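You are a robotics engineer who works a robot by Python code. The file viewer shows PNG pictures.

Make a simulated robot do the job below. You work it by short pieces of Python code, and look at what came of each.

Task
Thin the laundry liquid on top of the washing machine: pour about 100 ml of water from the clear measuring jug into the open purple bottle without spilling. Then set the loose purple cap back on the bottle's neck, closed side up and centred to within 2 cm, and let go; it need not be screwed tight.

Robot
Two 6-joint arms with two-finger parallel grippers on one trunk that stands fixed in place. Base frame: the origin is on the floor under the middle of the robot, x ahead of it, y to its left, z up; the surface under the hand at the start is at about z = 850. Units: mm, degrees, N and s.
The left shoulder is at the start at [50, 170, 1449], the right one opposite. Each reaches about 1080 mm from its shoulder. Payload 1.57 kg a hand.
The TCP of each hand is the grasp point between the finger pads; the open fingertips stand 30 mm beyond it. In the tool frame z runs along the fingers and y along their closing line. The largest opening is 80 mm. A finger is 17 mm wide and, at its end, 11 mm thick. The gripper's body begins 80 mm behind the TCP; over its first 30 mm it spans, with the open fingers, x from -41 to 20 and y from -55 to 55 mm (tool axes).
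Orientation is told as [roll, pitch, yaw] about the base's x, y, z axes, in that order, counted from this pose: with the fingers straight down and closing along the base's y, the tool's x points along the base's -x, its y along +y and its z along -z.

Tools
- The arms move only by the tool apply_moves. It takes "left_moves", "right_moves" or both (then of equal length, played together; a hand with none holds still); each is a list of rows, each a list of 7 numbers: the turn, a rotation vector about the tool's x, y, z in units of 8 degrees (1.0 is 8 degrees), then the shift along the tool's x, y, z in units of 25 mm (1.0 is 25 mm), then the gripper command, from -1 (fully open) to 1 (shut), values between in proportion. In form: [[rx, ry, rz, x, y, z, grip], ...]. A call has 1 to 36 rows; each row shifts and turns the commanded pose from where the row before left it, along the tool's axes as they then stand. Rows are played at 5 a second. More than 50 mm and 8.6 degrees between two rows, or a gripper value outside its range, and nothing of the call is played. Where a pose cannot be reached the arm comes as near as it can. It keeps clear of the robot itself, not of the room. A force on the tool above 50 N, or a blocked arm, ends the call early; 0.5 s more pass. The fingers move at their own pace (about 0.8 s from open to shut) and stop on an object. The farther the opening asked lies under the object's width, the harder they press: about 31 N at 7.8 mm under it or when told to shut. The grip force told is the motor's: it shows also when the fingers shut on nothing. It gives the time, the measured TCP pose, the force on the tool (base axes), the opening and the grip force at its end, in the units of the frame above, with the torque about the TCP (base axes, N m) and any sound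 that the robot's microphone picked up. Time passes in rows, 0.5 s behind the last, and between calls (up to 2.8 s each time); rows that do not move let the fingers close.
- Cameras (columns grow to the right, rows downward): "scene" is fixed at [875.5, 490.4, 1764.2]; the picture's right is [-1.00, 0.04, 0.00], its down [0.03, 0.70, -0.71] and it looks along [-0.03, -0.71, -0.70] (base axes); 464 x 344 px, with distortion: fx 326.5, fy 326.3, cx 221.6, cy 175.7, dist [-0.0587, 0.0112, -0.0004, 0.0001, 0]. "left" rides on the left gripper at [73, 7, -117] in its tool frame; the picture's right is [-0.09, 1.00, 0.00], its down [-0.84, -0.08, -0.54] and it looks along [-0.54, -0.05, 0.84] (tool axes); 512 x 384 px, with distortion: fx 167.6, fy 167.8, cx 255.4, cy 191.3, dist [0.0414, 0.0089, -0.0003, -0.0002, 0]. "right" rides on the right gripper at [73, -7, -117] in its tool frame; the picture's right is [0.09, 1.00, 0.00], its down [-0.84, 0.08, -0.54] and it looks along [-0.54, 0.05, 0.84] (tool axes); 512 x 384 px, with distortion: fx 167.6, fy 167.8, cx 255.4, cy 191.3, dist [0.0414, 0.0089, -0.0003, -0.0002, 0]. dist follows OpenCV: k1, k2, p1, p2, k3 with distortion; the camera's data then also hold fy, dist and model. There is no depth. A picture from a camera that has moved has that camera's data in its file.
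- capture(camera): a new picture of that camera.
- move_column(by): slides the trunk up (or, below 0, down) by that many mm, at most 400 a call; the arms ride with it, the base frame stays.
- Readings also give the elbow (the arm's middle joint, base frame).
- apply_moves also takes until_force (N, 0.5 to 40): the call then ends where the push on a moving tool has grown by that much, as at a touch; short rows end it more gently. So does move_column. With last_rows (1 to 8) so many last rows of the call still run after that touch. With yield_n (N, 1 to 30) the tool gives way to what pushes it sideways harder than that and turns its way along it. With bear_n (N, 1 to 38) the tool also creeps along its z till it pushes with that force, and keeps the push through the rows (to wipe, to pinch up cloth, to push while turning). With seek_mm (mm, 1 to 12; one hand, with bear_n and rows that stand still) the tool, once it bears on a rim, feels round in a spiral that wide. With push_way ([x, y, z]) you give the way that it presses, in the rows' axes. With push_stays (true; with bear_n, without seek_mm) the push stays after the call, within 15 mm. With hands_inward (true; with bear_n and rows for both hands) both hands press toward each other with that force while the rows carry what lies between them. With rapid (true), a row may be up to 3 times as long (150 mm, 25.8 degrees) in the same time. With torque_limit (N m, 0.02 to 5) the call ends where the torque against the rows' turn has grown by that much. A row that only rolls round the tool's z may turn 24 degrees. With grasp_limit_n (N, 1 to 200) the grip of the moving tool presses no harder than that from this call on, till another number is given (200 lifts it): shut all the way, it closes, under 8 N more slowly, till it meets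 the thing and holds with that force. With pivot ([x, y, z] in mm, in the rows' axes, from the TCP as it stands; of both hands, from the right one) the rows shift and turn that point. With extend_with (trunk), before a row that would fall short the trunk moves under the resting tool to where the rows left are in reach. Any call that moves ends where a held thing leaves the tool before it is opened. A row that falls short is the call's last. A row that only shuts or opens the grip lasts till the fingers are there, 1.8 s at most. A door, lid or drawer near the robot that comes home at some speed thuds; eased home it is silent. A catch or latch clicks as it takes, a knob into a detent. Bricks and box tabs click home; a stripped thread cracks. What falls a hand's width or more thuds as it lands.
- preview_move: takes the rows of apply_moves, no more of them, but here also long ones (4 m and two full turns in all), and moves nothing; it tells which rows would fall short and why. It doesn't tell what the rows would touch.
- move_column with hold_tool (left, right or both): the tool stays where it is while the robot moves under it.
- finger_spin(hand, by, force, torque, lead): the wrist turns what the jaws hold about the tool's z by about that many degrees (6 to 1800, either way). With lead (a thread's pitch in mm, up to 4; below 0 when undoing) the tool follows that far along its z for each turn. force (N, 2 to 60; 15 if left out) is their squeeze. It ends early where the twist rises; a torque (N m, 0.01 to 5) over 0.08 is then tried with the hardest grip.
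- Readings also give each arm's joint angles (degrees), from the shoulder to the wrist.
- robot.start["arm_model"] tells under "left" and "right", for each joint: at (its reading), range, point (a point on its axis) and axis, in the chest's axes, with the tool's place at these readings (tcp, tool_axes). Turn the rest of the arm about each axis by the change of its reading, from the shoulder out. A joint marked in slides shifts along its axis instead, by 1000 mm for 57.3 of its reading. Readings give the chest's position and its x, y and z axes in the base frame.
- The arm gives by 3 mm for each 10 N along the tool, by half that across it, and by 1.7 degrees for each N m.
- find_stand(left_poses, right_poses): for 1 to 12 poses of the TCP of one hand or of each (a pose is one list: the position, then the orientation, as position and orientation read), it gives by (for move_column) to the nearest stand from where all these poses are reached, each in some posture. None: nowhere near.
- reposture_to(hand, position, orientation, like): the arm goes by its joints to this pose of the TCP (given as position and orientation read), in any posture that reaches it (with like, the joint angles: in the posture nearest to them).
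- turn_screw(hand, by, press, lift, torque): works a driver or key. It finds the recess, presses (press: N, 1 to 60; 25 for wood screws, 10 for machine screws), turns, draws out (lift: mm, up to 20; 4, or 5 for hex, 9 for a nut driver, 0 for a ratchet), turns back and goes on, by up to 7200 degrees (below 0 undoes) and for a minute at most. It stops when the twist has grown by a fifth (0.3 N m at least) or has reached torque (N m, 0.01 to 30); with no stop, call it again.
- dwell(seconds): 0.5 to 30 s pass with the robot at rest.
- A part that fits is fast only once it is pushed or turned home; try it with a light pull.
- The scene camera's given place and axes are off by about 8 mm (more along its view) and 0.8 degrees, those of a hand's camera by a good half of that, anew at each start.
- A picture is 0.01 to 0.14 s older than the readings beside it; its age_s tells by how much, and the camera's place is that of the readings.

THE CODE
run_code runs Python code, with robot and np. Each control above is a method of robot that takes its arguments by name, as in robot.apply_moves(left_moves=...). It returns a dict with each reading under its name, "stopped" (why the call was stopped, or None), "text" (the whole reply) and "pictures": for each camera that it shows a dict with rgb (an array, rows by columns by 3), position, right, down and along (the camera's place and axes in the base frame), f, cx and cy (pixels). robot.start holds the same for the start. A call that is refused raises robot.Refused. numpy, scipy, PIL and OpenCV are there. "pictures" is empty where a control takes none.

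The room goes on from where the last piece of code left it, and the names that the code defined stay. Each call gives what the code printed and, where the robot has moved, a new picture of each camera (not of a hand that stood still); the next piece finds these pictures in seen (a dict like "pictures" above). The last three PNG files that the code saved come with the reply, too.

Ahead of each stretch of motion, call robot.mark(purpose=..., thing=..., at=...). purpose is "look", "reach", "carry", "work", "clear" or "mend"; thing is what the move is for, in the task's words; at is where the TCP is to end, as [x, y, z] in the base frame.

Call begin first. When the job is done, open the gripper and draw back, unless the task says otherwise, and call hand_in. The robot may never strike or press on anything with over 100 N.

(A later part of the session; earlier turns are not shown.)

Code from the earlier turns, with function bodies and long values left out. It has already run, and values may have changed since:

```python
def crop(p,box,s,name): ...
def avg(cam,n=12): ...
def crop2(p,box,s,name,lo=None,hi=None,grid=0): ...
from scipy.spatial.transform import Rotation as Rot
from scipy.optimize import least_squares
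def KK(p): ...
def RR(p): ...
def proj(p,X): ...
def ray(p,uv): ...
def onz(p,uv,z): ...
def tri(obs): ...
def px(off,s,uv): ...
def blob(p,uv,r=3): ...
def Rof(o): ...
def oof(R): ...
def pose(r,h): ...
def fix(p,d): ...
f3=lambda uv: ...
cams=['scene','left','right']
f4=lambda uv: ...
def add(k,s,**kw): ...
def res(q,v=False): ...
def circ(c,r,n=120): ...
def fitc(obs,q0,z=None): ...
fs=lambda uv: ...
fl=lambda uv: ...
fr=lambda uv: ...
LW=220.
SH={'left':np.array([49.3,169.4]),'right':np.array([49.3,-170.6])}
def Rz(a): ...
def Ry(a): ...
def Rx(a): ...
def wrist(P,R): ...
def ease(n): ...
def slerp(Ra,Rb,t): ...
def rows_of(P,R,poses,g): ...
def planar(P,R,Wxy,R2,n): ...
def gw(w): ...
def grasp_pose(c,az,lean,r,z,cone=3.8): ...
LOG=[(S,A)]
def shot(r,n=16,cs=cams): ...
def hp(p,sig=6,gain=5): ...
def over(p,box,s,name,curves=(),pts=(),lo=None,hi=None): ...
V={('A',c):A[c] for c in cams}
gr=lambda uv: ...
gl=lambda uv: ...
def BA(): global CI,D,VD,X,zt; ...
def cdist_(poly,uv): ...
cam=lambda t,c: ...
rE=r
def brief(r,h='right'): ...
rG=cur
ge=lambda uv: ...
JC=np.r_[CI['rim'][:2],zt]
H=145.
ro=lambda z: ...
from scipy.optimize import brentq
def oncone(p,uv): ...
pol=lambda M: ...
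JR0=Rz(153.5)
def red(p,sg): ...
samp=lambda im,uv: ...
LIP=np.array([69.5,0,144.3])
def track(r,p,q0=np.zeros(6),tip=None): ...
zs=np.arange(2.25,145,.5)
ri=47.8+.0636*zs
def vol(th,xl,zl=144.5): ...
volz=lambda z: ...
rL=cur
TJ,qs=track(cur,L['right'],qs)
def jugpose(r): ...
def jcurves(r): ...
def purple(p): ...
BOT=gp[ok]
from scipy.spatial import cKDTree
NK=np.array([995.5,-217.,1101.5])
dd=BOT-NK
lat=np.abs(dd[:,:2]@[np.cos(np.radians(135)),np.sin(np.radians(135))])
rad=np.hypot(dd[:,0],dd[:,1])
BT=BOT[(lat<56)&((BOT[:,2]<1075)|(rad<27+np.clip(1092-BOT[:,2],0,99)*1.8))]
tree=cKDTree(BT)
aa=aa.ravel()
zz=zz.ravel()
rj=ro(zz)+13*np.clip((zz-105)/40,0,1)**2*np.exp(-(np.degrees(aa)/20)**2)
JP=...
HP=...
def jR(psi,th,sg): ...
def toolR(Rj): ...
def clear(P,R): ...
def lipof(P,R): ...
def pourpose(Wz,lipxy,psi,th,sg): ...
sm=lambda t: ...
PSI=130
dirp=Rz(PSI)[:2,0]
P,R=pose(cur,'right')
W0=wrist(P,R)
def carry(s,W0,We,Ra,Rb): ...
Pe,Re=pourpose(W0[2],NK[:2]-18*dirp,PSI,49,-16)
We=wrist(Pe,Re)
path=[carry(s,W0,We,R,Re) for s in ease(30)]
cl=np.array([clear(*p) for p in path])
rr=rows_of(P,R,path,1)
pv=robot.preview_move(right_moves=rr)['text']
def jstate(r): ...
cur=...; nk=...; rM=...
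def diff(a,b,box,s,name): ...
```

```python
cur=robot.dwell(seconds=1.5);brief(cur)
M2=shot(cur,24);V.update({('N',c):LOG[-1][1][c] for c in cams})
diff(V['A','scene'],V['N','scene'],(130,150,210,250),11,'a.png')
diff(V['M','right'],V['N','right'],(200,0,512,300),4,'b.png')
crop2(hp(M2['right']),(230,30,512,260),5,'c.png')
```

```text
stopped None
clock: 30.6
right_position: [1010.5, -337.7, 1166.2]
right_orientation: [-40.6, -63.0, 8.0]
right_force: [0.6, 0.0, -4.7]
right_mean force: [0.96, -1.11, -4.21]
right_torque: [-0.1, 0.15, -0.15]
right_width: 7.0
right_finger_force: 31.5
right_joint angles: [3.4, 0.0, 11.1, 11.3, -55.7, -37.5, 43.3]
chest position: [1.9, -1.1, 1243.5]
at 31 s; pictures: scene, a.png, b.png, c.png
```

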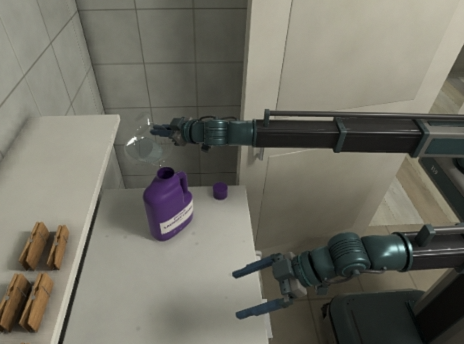

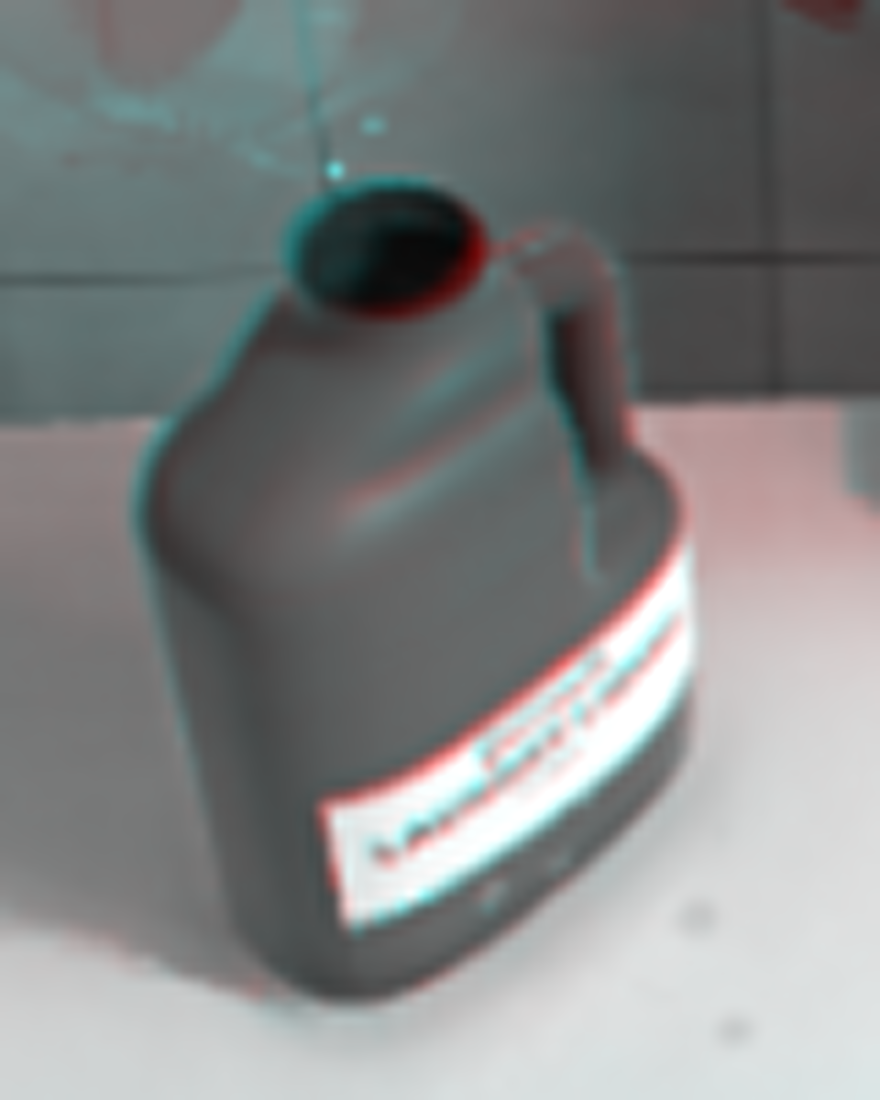

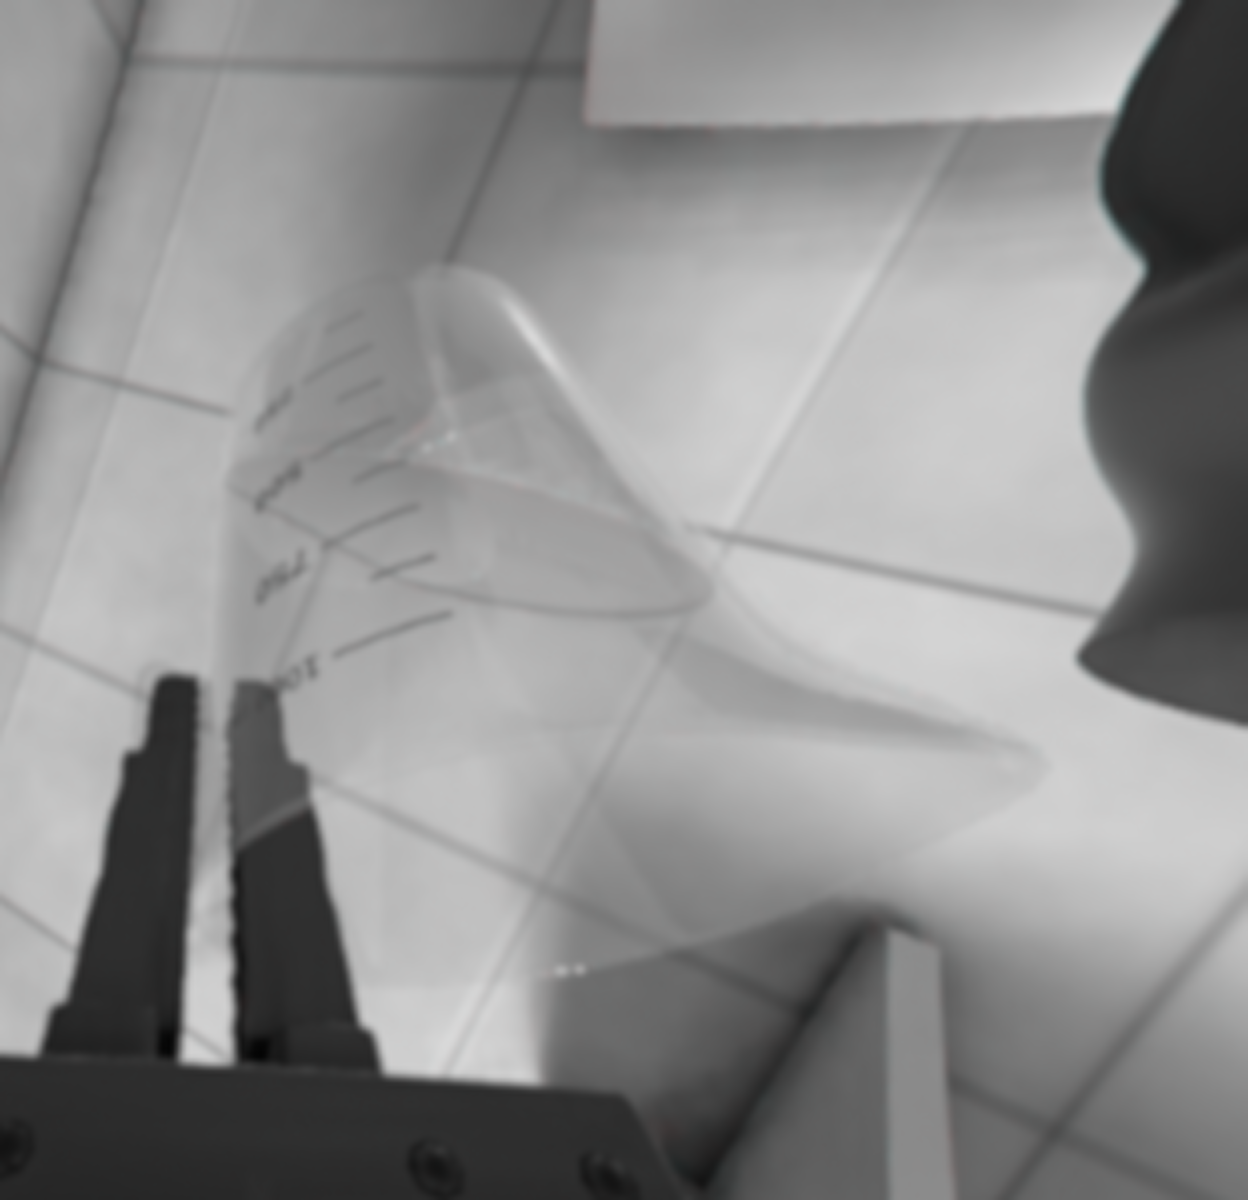

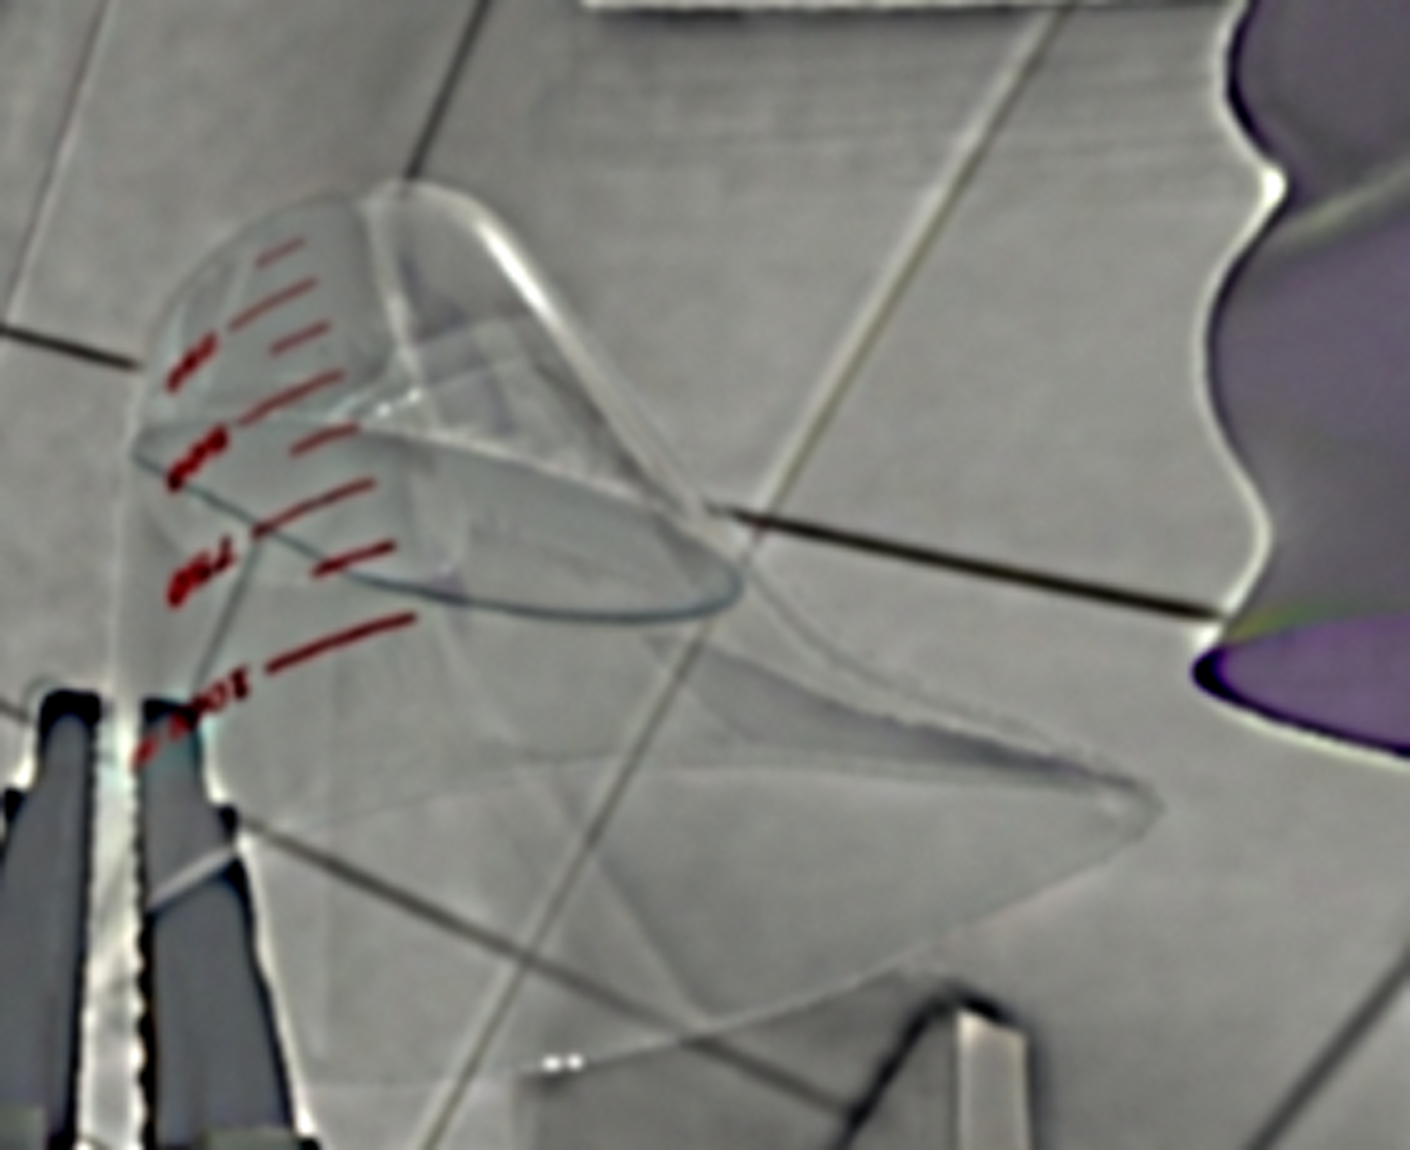

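```python
def neckpx(p):
    a=np.asarray(p['rgb']).astype(float)[160:184,150:180];g=a[...,1];w=np.clip(22-g*np.median(V['A','scene']['rgb'][100:150,120:160,1])/np.median(p['rgb'][60:100,120:160,1]),0,8);Y,X_=np.mgrid[160:184,150:180];w[:,27:]=0
    return np.array([(w*X_).sum(),(w*Y).sum()])/w.sum()
def look(tag,n=20,pics=True):
    c=shot(cur,n);V.update({(tag,k):LOG[-1][1][k] for k in cams});ST[tag]=cur
    print('neck px shift',neckpx(c['scene'])-neckpx(V['A','scene']));track(cur,c['right'],qs);jstate(cur)
    if pics:
        jc,jp=jcurves(cur)
        over(hp(c['right'],gain=3),(230,30,512,260),5,'a.png',nk,jp)
        over(hp(c['left'],gain=3),(10,170,130,270),9,'b.png',nk,jp)
        over(c['scene'],(110,100,200,200),10,'c.png',nk,jp,0,170)
    return c
ST={'M':rM,'L':rL,'G':rG,'E':rE}
print([neckpx(V[t,'scene']) for t in 'ALMN'])
robot.mark(purpose='mend',thing='clear measuring jug',at=[1010,-338,1178])
r=robot.move_column(by=12);brief(r)
cur=robot.dwell(seconds=1);brief(cur)
c=look('P')
```

```text
[array([163.79, 171.97]), array([164.66, 172.22]), array([165.78, 173.12]), array([165.77, 173.11])]
stopped None
clock: 31.5
right_position: [1011.2, -338.8, 1177.7]
right_orientation: [-40.6, -63.1, 8.2]
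right_force: [1.8, -1.1, -3.4]
right_torque: [-0.03, 0.2, -0.14]
right_width: 7.0
right_finger_force: 30.7
right_joint angles: [3.4, 0.0, 11.1, 11.3, -55.8, -37.4, 43.4]
chest position: [1.4, 0.4, 1256.3]
stopped None
clock: 32.5
right_position: [1011.1, -338.8, 1177.9]
right_orientation: [-40.8, -63.2, 8.3]
right_force: [1.5, -0.4, -4.1]
right_mean force: [0.83, -0.48, -4.38]
right_torque: [-0.11, 0.2, -0.13]
right_width: 7.0
right_finger_force: 30.9
right_joint angles: [3.4, 0.0, 11.1, 11.3, -55.9, -37.4, 43.5]
chest position: [1.4, 0.4, 1256.3]
neck px shift [2.01 1.02]
slip [-0.2  -0.23  0.18 -0.97 -0.81 -1.83  1.3 ] cost 166.8
psi,tilt,spin [130.08  48.73 -15.95] lip [1009.53 -231.01 1128.68] rel neck (fwd,lat,up) [-19.75  -1.74  27.18] wrist [ 843.26 -218.01 1252.99]
at 33 s; pictures: scene, right, left, a.png, b.png, c.png
```

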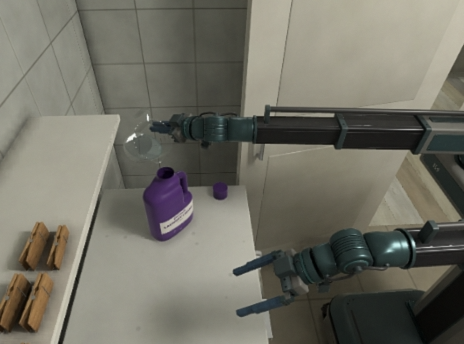

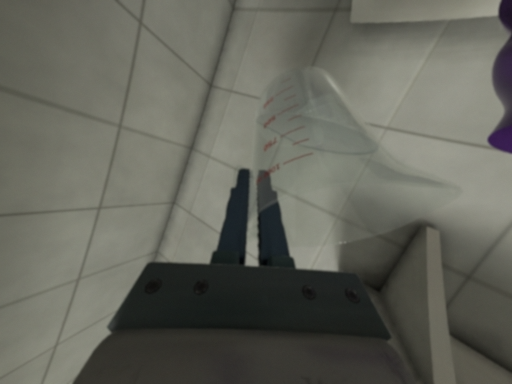

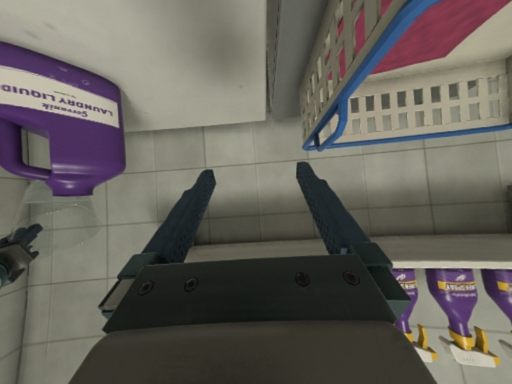

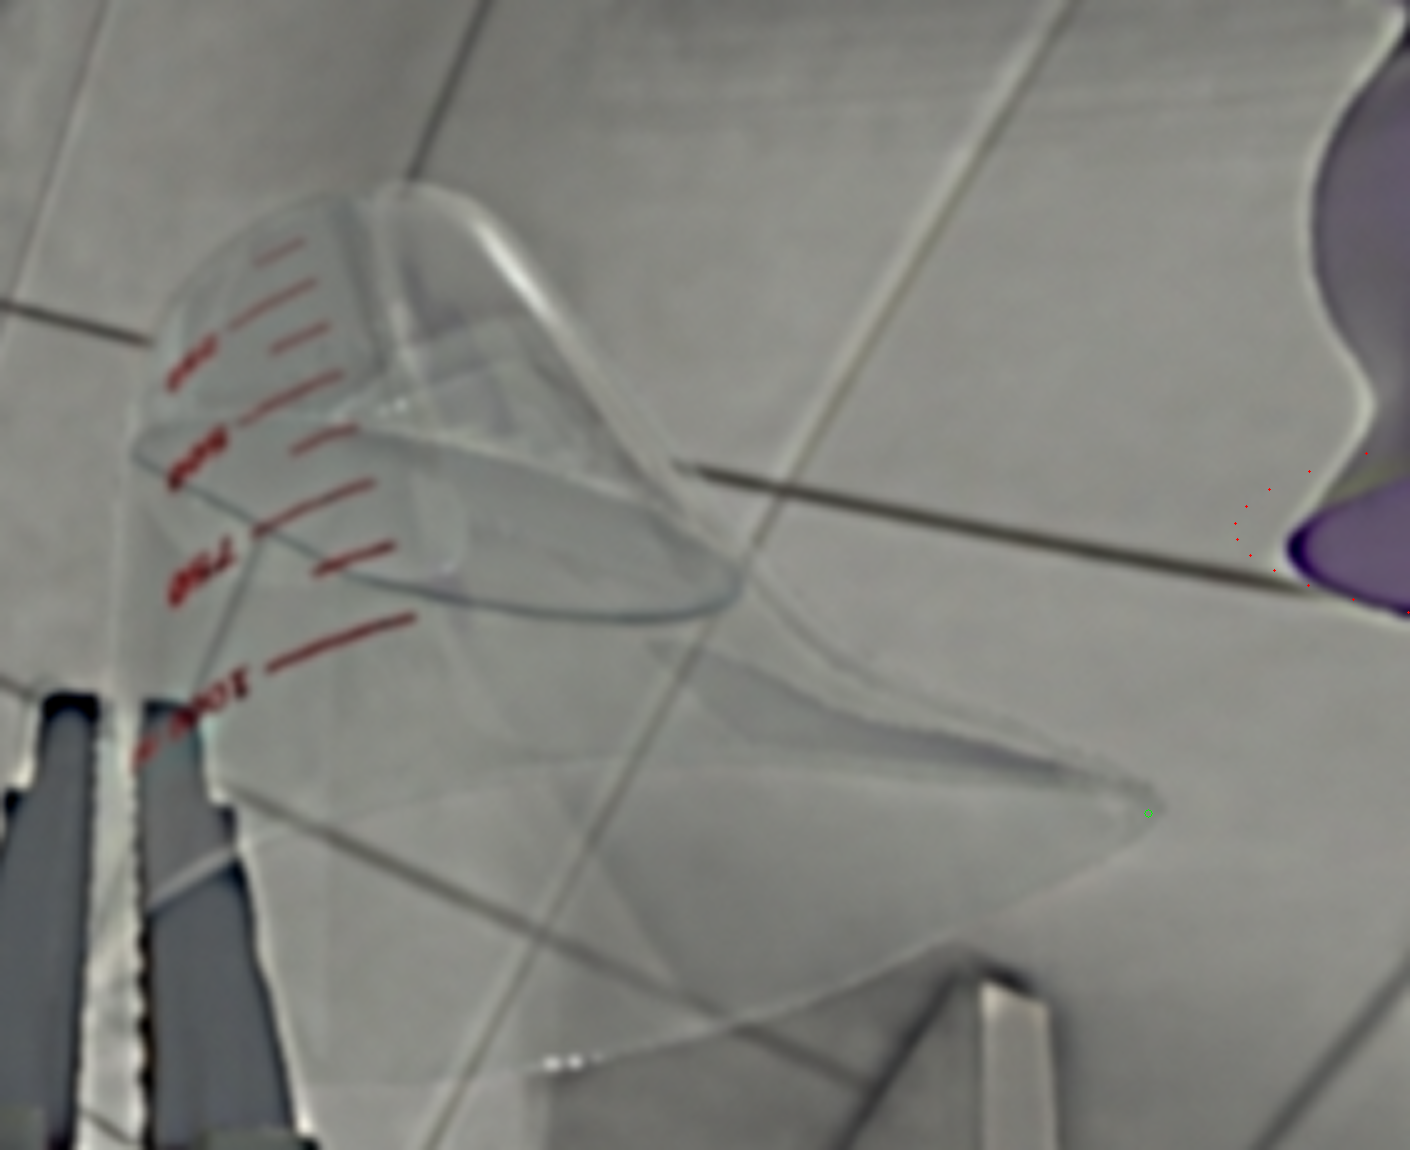

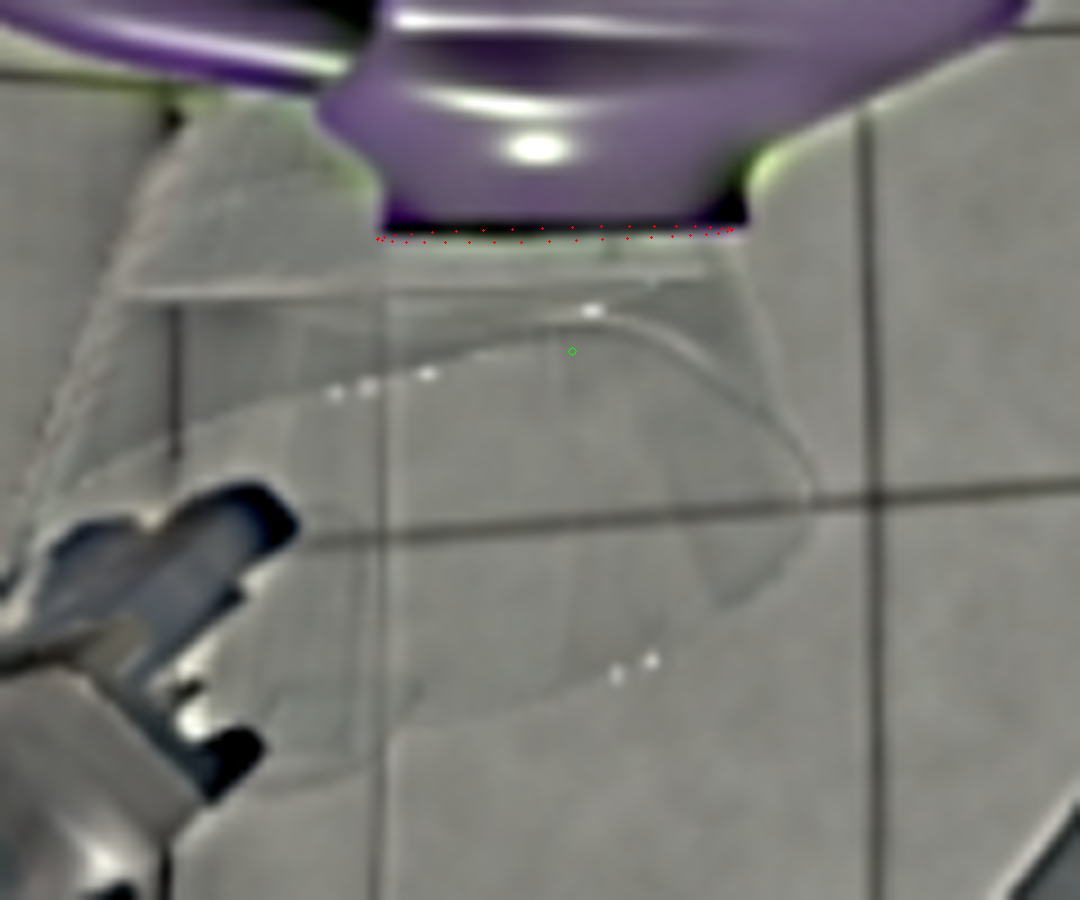

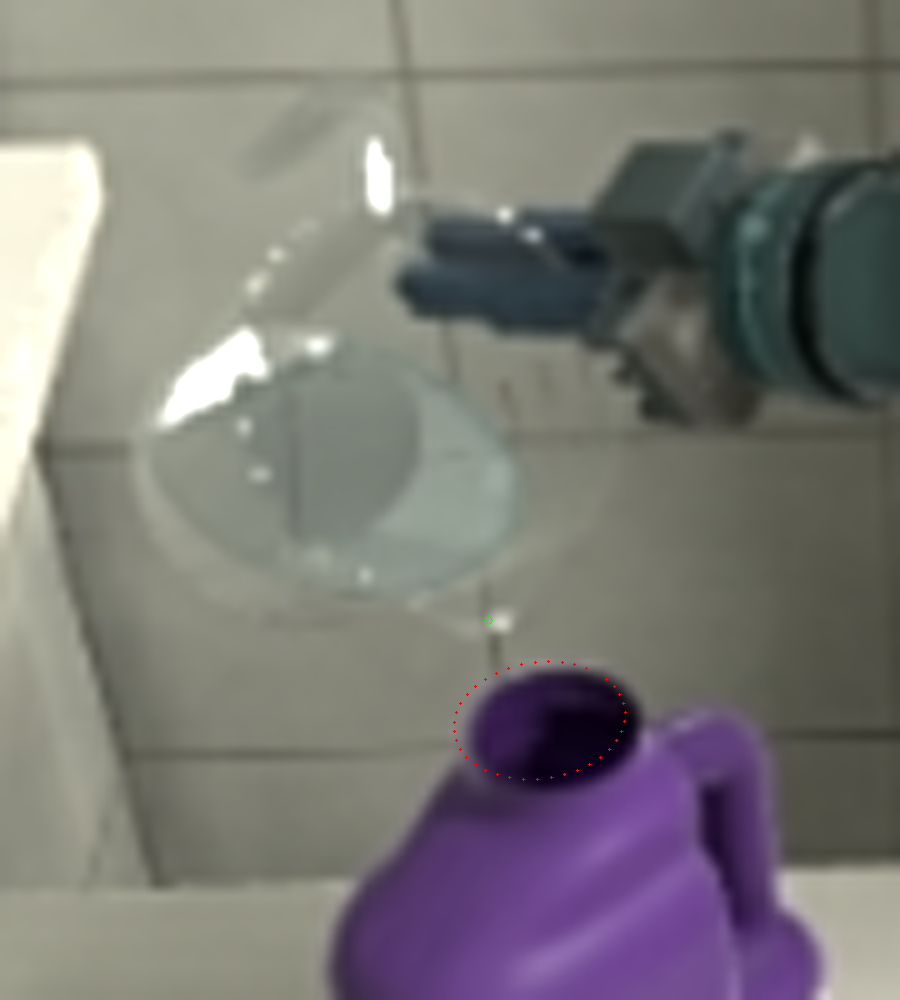

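```python
robot.mark(purpose='mend',thing='clear measuring jug',at=[1011,-339,1196])
r=robot.move_column(by=18);brief(r)
cur=robot.dwell(seconds=1.5);brief(cur)
c=look('Q')
```

```text
stopped None
clock: 33.5
right_position: [1011.6, -338.2, 1195.3]
right_orientation: [-40.6, -63.0, 8.3]
right_force: [0.2, -1.3, -4.9]
right_torque: [-0.02, 0.24, 0.03]
right_width: 7.0
right_finger_force: 30.8
right_joint angles: [3.5, 0.0, 11.1, 11.3, -55.6, -37.3, 43.1]
chest position: [2.8, -1.2, 1273.1]
stopped None
clock: 35.0
right_position: [1011.5, -338.4, 1195.4]
right_orientation: [-40.6, -63.0, 8.3]
right_force: [0.8, -0.8, -4.1]
right_mean force: [-0.1, -0.26, -4.43]
right_torque: [-0.06, 0.24, -0.02]
right_width: 7.0
right_finger_force: 30.9
right_joint angles: [3.5, 0.0, 11.1, 11.3, -55.6, -37.3, 43.1]
chest position: [2.7, -1.2, 1273.1]
neck px shift [0.86 0.33]
slip [ 0.35 -1.03 -0.62 -1.25 -0.29 -2.36  1.29] cost 164.7
psi,tilt,spin [130.16  48.55 -15.79] lip [1009.41 -230.56 1146.3 ] rel neck (fwd,lat,up) [-19.33  -1.94  44.8 ] wrist [ 843.56 -218.21 1271.23]
at 35 s; pictures: scene, right, left, a.png, b.png, c.png
```

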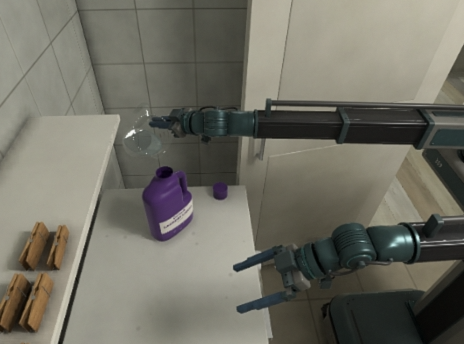

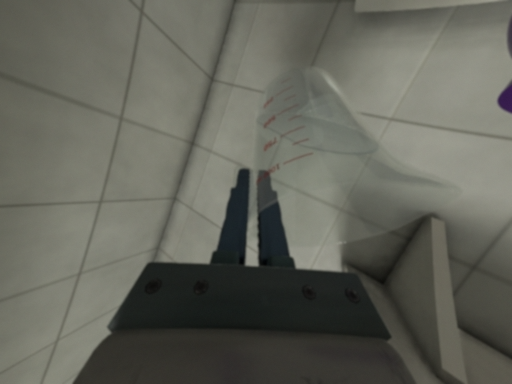

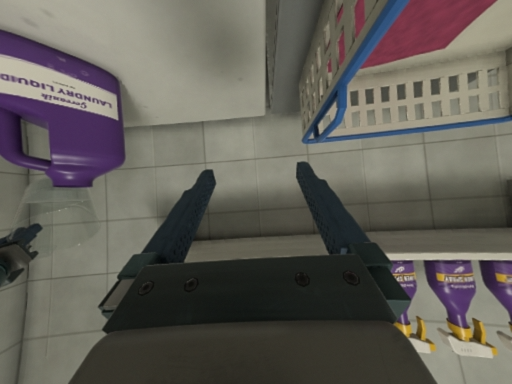

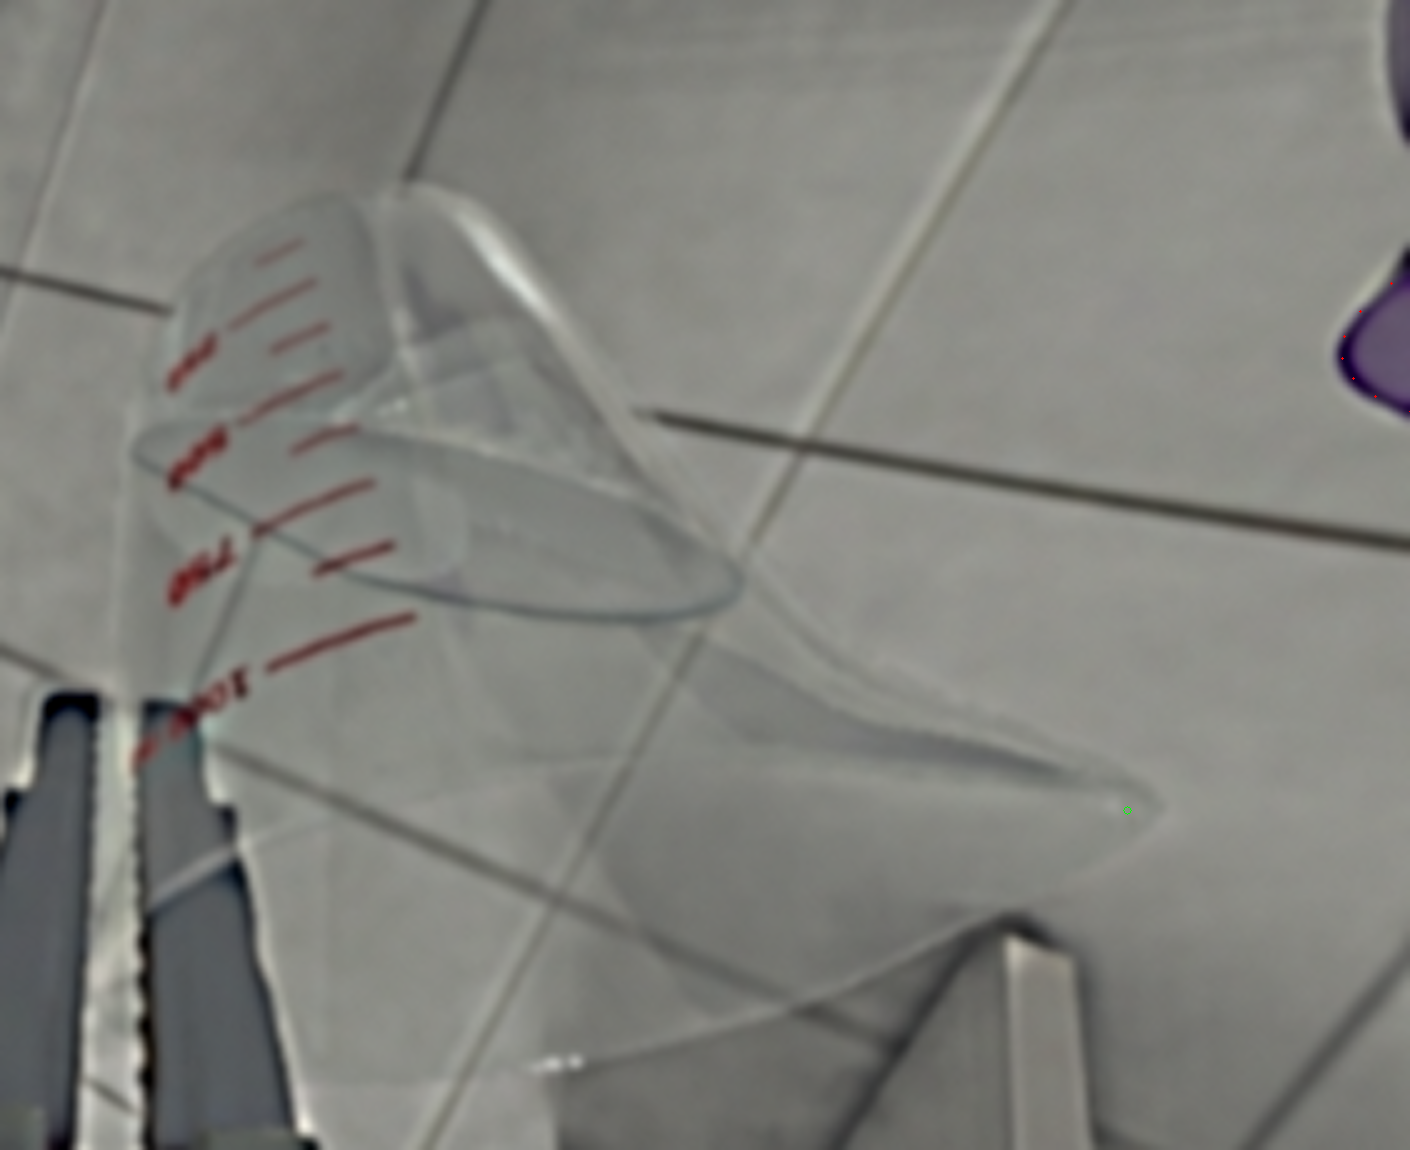

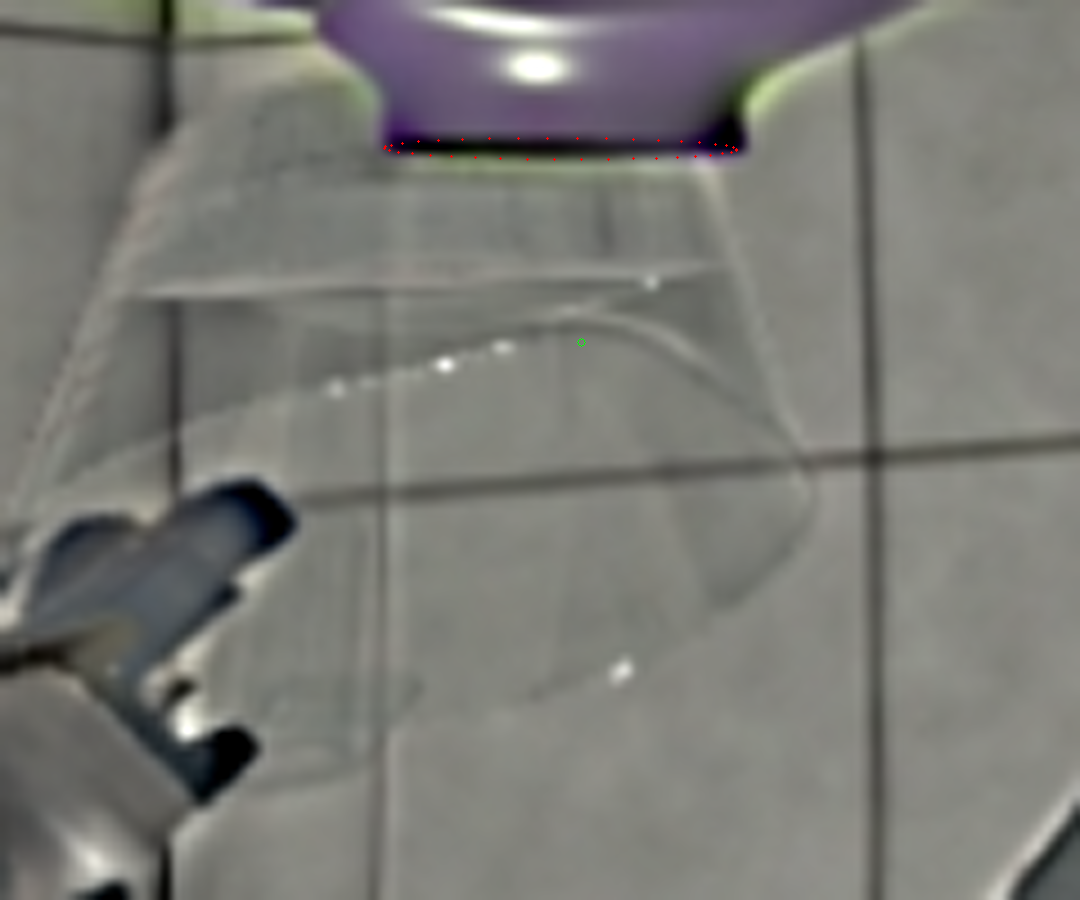

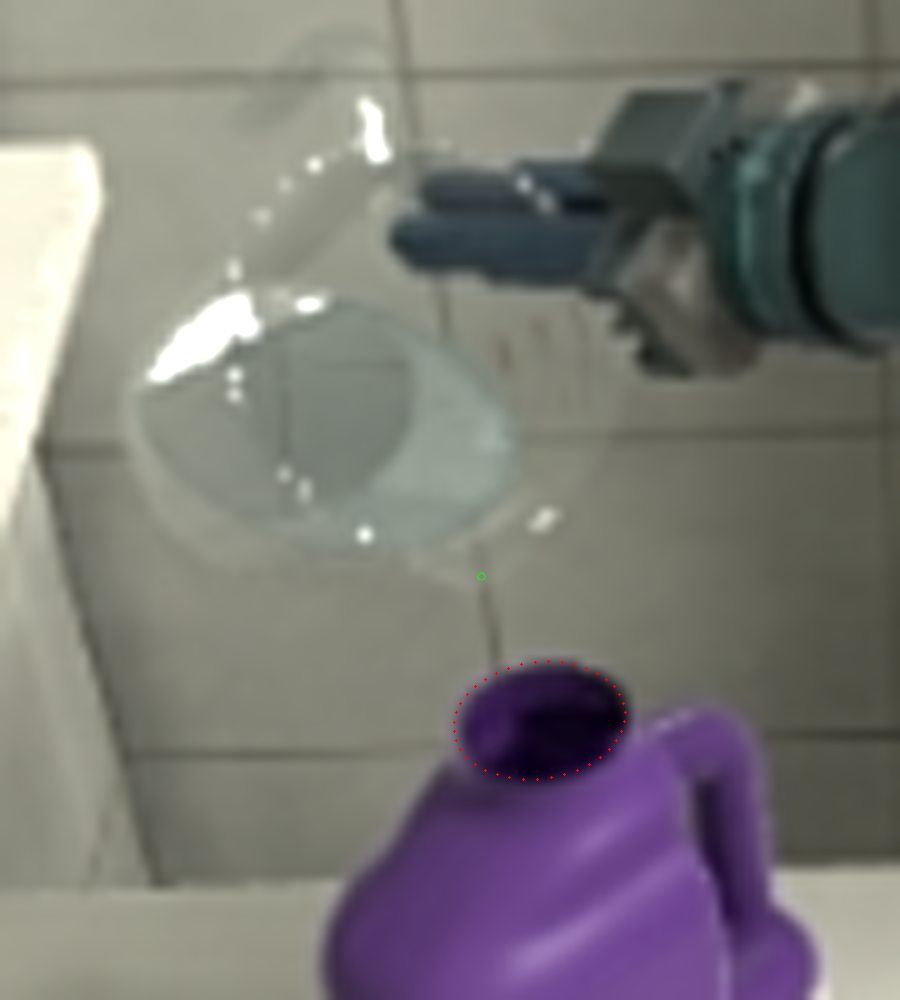

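```python
def rimcurve(q):
    a=np.linspace(-180,180,241);gg=np.exp(-((a-q[0])/q[1])**2);r=58+q[2]*gg;return np.c_[r*np.cos(np.radians(a)),r*np.sin(np.radians(a)),H-q[3]*gg]
hl=lambda uv:px((10,170),9,uv);hr=lambda uv:px((230,30),5,uv)
RO=[(cam('Q','left'),jugpose(ST['Q']),hl([(120,460),(240,412),(336,387),(445,364),(520,332),(580,319),(640,328),(690,357),(750,408),(800,462),(812,505),(740,594),(622,671),(530,695)])),
(cam('B','right'),(JC,JR0),gr([(540,528),(700,495),(820,493),(910,512),(1060,545),(1140,565),(1176,600),(1166,660),(1125,730),(1040,840),(980,920),(900,997)])),
(cam('A','left'),(JC,JR0),fl([(330,378),(400,345),(480,320),(550,335),(610,385),(655,450),(690,520)])),
(cam('Q','right'),jugpose(ST['Q']),hr([(500,765),(640,757),(800,762),(950,775),(1100,790),(1160,805),(1120,850),(1050,890),(900,958),(700,1028),(560,1062)]))]
f=lambda q:np.concatenate([cdist_(proj(p,t+q[4+3*i:7+3*i]+rimcurve(q)@Rj.T),uv)/.6 for i,(p,(t,Rj),uv) in enumerate(RO)]+[q[4:]/1.])
s=least_squares(f,np.r_[0,20,13,1,np.zeros(12)]);print(s.x,np.round(s.fun,1));SPQ=s.x[:4]
over(hp(cam('Q','left'),gain=3),(10,170,130,270),9,'b.png',[RO[0][1][0]+s.x[4:7]+rimcurve(SPQ)@RO[0][1][1].T])
# water volume from the outline of its surface
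def wcurve(Rj,h):
    n=Rj[2];a=np.linspace(0,2*np.pi,181);k=n[0]*np.cos(a)+n[1]*np.sin(a);z=(h-47.8*k)/(n[2]+.0636*k);r=47.8+.0636*z
    return np.c_[r*np.cos(a),r*np.sin(a),z]
def volh(Rj,h):
    n=Rj[2];s_=max(np.hypot(n[0],n[1]),1e-3);u=np.clip((zs*n[2]-h)/s_/ri,-1,1);return np.sum(ri**2*(np.arccos(u)-u*np.sqrt(1-u*u)))*.5/1000
def wfit(p,r,uv,h0=55):
    t,Rj=jugpose(r);s=least_squares(lambda q:cdist_(proj(p,t+wcurve(Rj,q[0])@Rj.T),uv),[h0]);print('level',s.x,t[2]+s.x,'vol',volh(Rj,s.x[0]),np.round(s.fun,1));return s.x[0]
h=wfit(cam('Q','right'),ST['Q'],hr([(200,503),(260,537),(400,586),(500,608),(620,620),(710,608),(741,583)]))
def wcv(r,vs):
    t,Rj=jugpose(r);o=[]
    for v in vs:
        w=wcurve(Rj,brentq(lambda h:volh(Rj,h)-v,-45,100));o.append(t+w[(w[:,2]>2)&(w[:,2]<146)]@Rj.T)
    return o
over(hp(cam('Q','right'),gain=4),(230,30,512,260),5,'a.png',wcv(ST['Q'],[305]))
```

```text
[-4.14 18.42 12.68  0.34  0.02  0.02 -2.96 -0.3  -0.55  0.29 -1.56 -0.16 -0.79 -0.94 -0.04 -2.1 ] [-0.4 -0.3 -0.2 -0.6  1.7  2.3  1.3  0.1  0.3 -0.5  0.  -1.5  1.   0.1  0.9 -0.1  0.8  0.6 -0.1 -0.5 -0.9 -1.4 -0.4  1.1  1.8  1.6 -0.7  1.5  1.9 -0.1 -0.5
  0.7 -0.   2.7 -0.  -1.2 -0.2 -1.8  1.1 -0.4  0.7  0.3 -1.7 -0.4  0.   0.  -3.  -0.3 -0.5  0.3 -1.6 -0.2 -0.8 -0.9 -0.  -2.1]
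level [41.94] [1142.84] vol 497.74242806022636 [ 1.4 -3.9 -7.8 -6.8 -2.   6.4 13.3]
at 35 s; pictures: b.png, a.png
```

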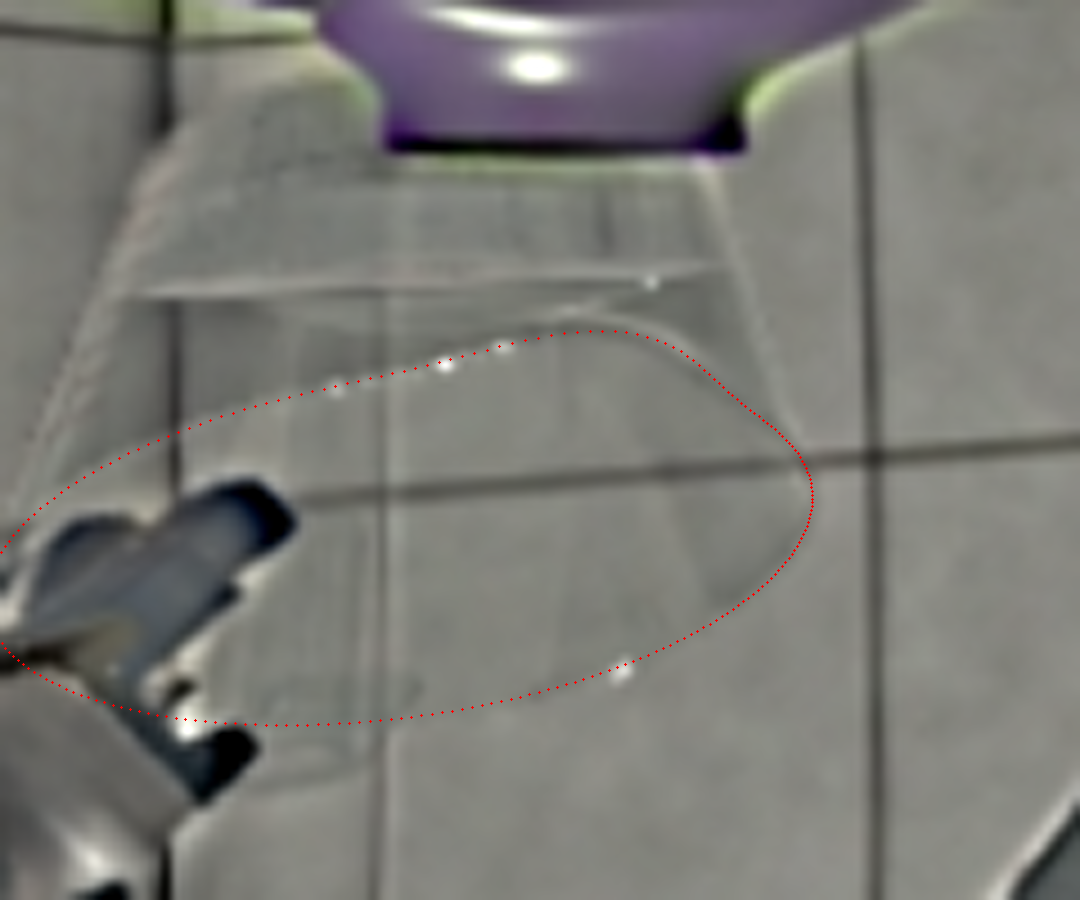

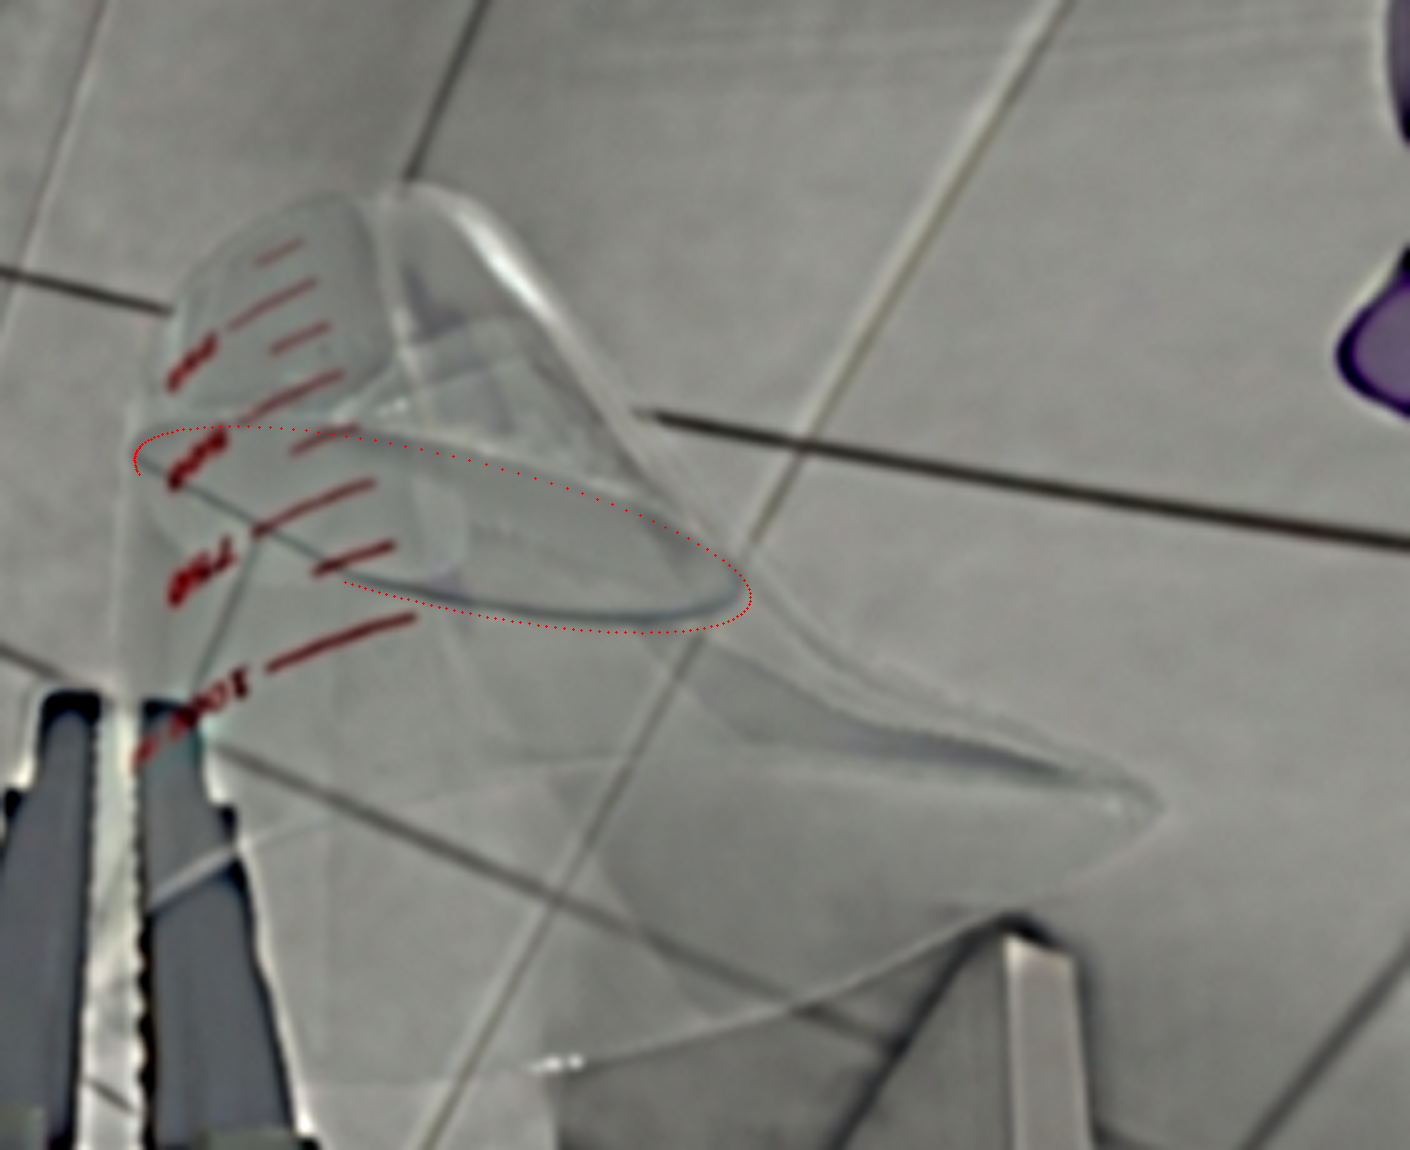

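```python
h=wfit(cam('Q','right'),ST['Q'],hr([(400,586),(500,608),(620,620),(710,608),(741,583)]),26)
LIP=np.array([70,-3.5,144.3])
def pourrows(th1,sg1,fwd,lat,n,lin=False):
    P,R=pose(cur,'right');W=wrist(P,R);a,l=jstate(cur);l1=NK[:2]+Rz(PSI)[:2,:2]@[fwd,lat];o=[]
    for t in (np.arange(1,n+1)/n if lin else ease(n)):
        o.append(pourpose(W[2],l[:2]+(l1-l[:2])*t,a[0],a[1]+(th1-a[1])*t,a[2]+(sg1-a[2])*t))
    print('plan lip',lipof(*o[-1]),clear(*o[-1]));return rows_of(P,R,o,1),o
rr,o=pourrows(55,-11,-7,0,8);pv=robot.preview_move(right_moves=rr)['text'];print(pv)
if pv.startswith('every'):
    robot.mark(purpose='work',thing='pour water from the clear measuring jug into the purple bottle',at=[float(x) for x in o[-1][0]])
    cur=robot.apply_moves(right_moves=rr);brief(cur);c=look('R')
    over(hp(c['right'],gain=4),(230,30,512,260),5,'a.png',wcv(cur,[290,190])+nk)
```

```text
level [23.81] [1124.71] vol 279.73311839358104 [-0.6 -0.2  0.1 -0.1  0.6]
psi,tilt,spin [130.16  48.55 -15.79] lip [1012.29 -228.54 1146.65] rel neck (fwd,lat,up) [-19.63  -5.44  45.15] wrist [ 843.56 -218.21 1271.23]
plan lip [1000.   -222.36 1152.23] [ 44.61  48.67 779.3   34.74]
every row is in reach
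stopped None
clock: 37.1
right_position: [1001.5, -325.6, 1214.9]
right_orientation: [-56.5, -62.2, 25.4]
right_force: [0.7, -0.3, -4.2]
right_torque: [-0.07, 0.21, 0.01]
right_width: 6.9
right_finger_force: 30.5
right_joint angles: [2.5, 0.0, 10.6, 10.8, -63.3, -34.8, 43.8]
right joints allow a turn about the tool's z of: [120.0, -210.0]
chest position: [2.6, -1.1, 1273.1]
neck px shift [0.69 0.29]
slip [-0.23  1.15 -1.62 -0.78 -1.04 -1.55  1.19] cost 171.9
psi,tilt,spin [130.26  54.94 -11.18] lip [ 998.1  -222.81 1152.71] rel neck (fwd,lat,up) [-6.12  1.74 51.21] wrist [ 825.78 -205.95 1271.53]
at 38 s; pictures: scene, right, b.png, c.png, a.png
```

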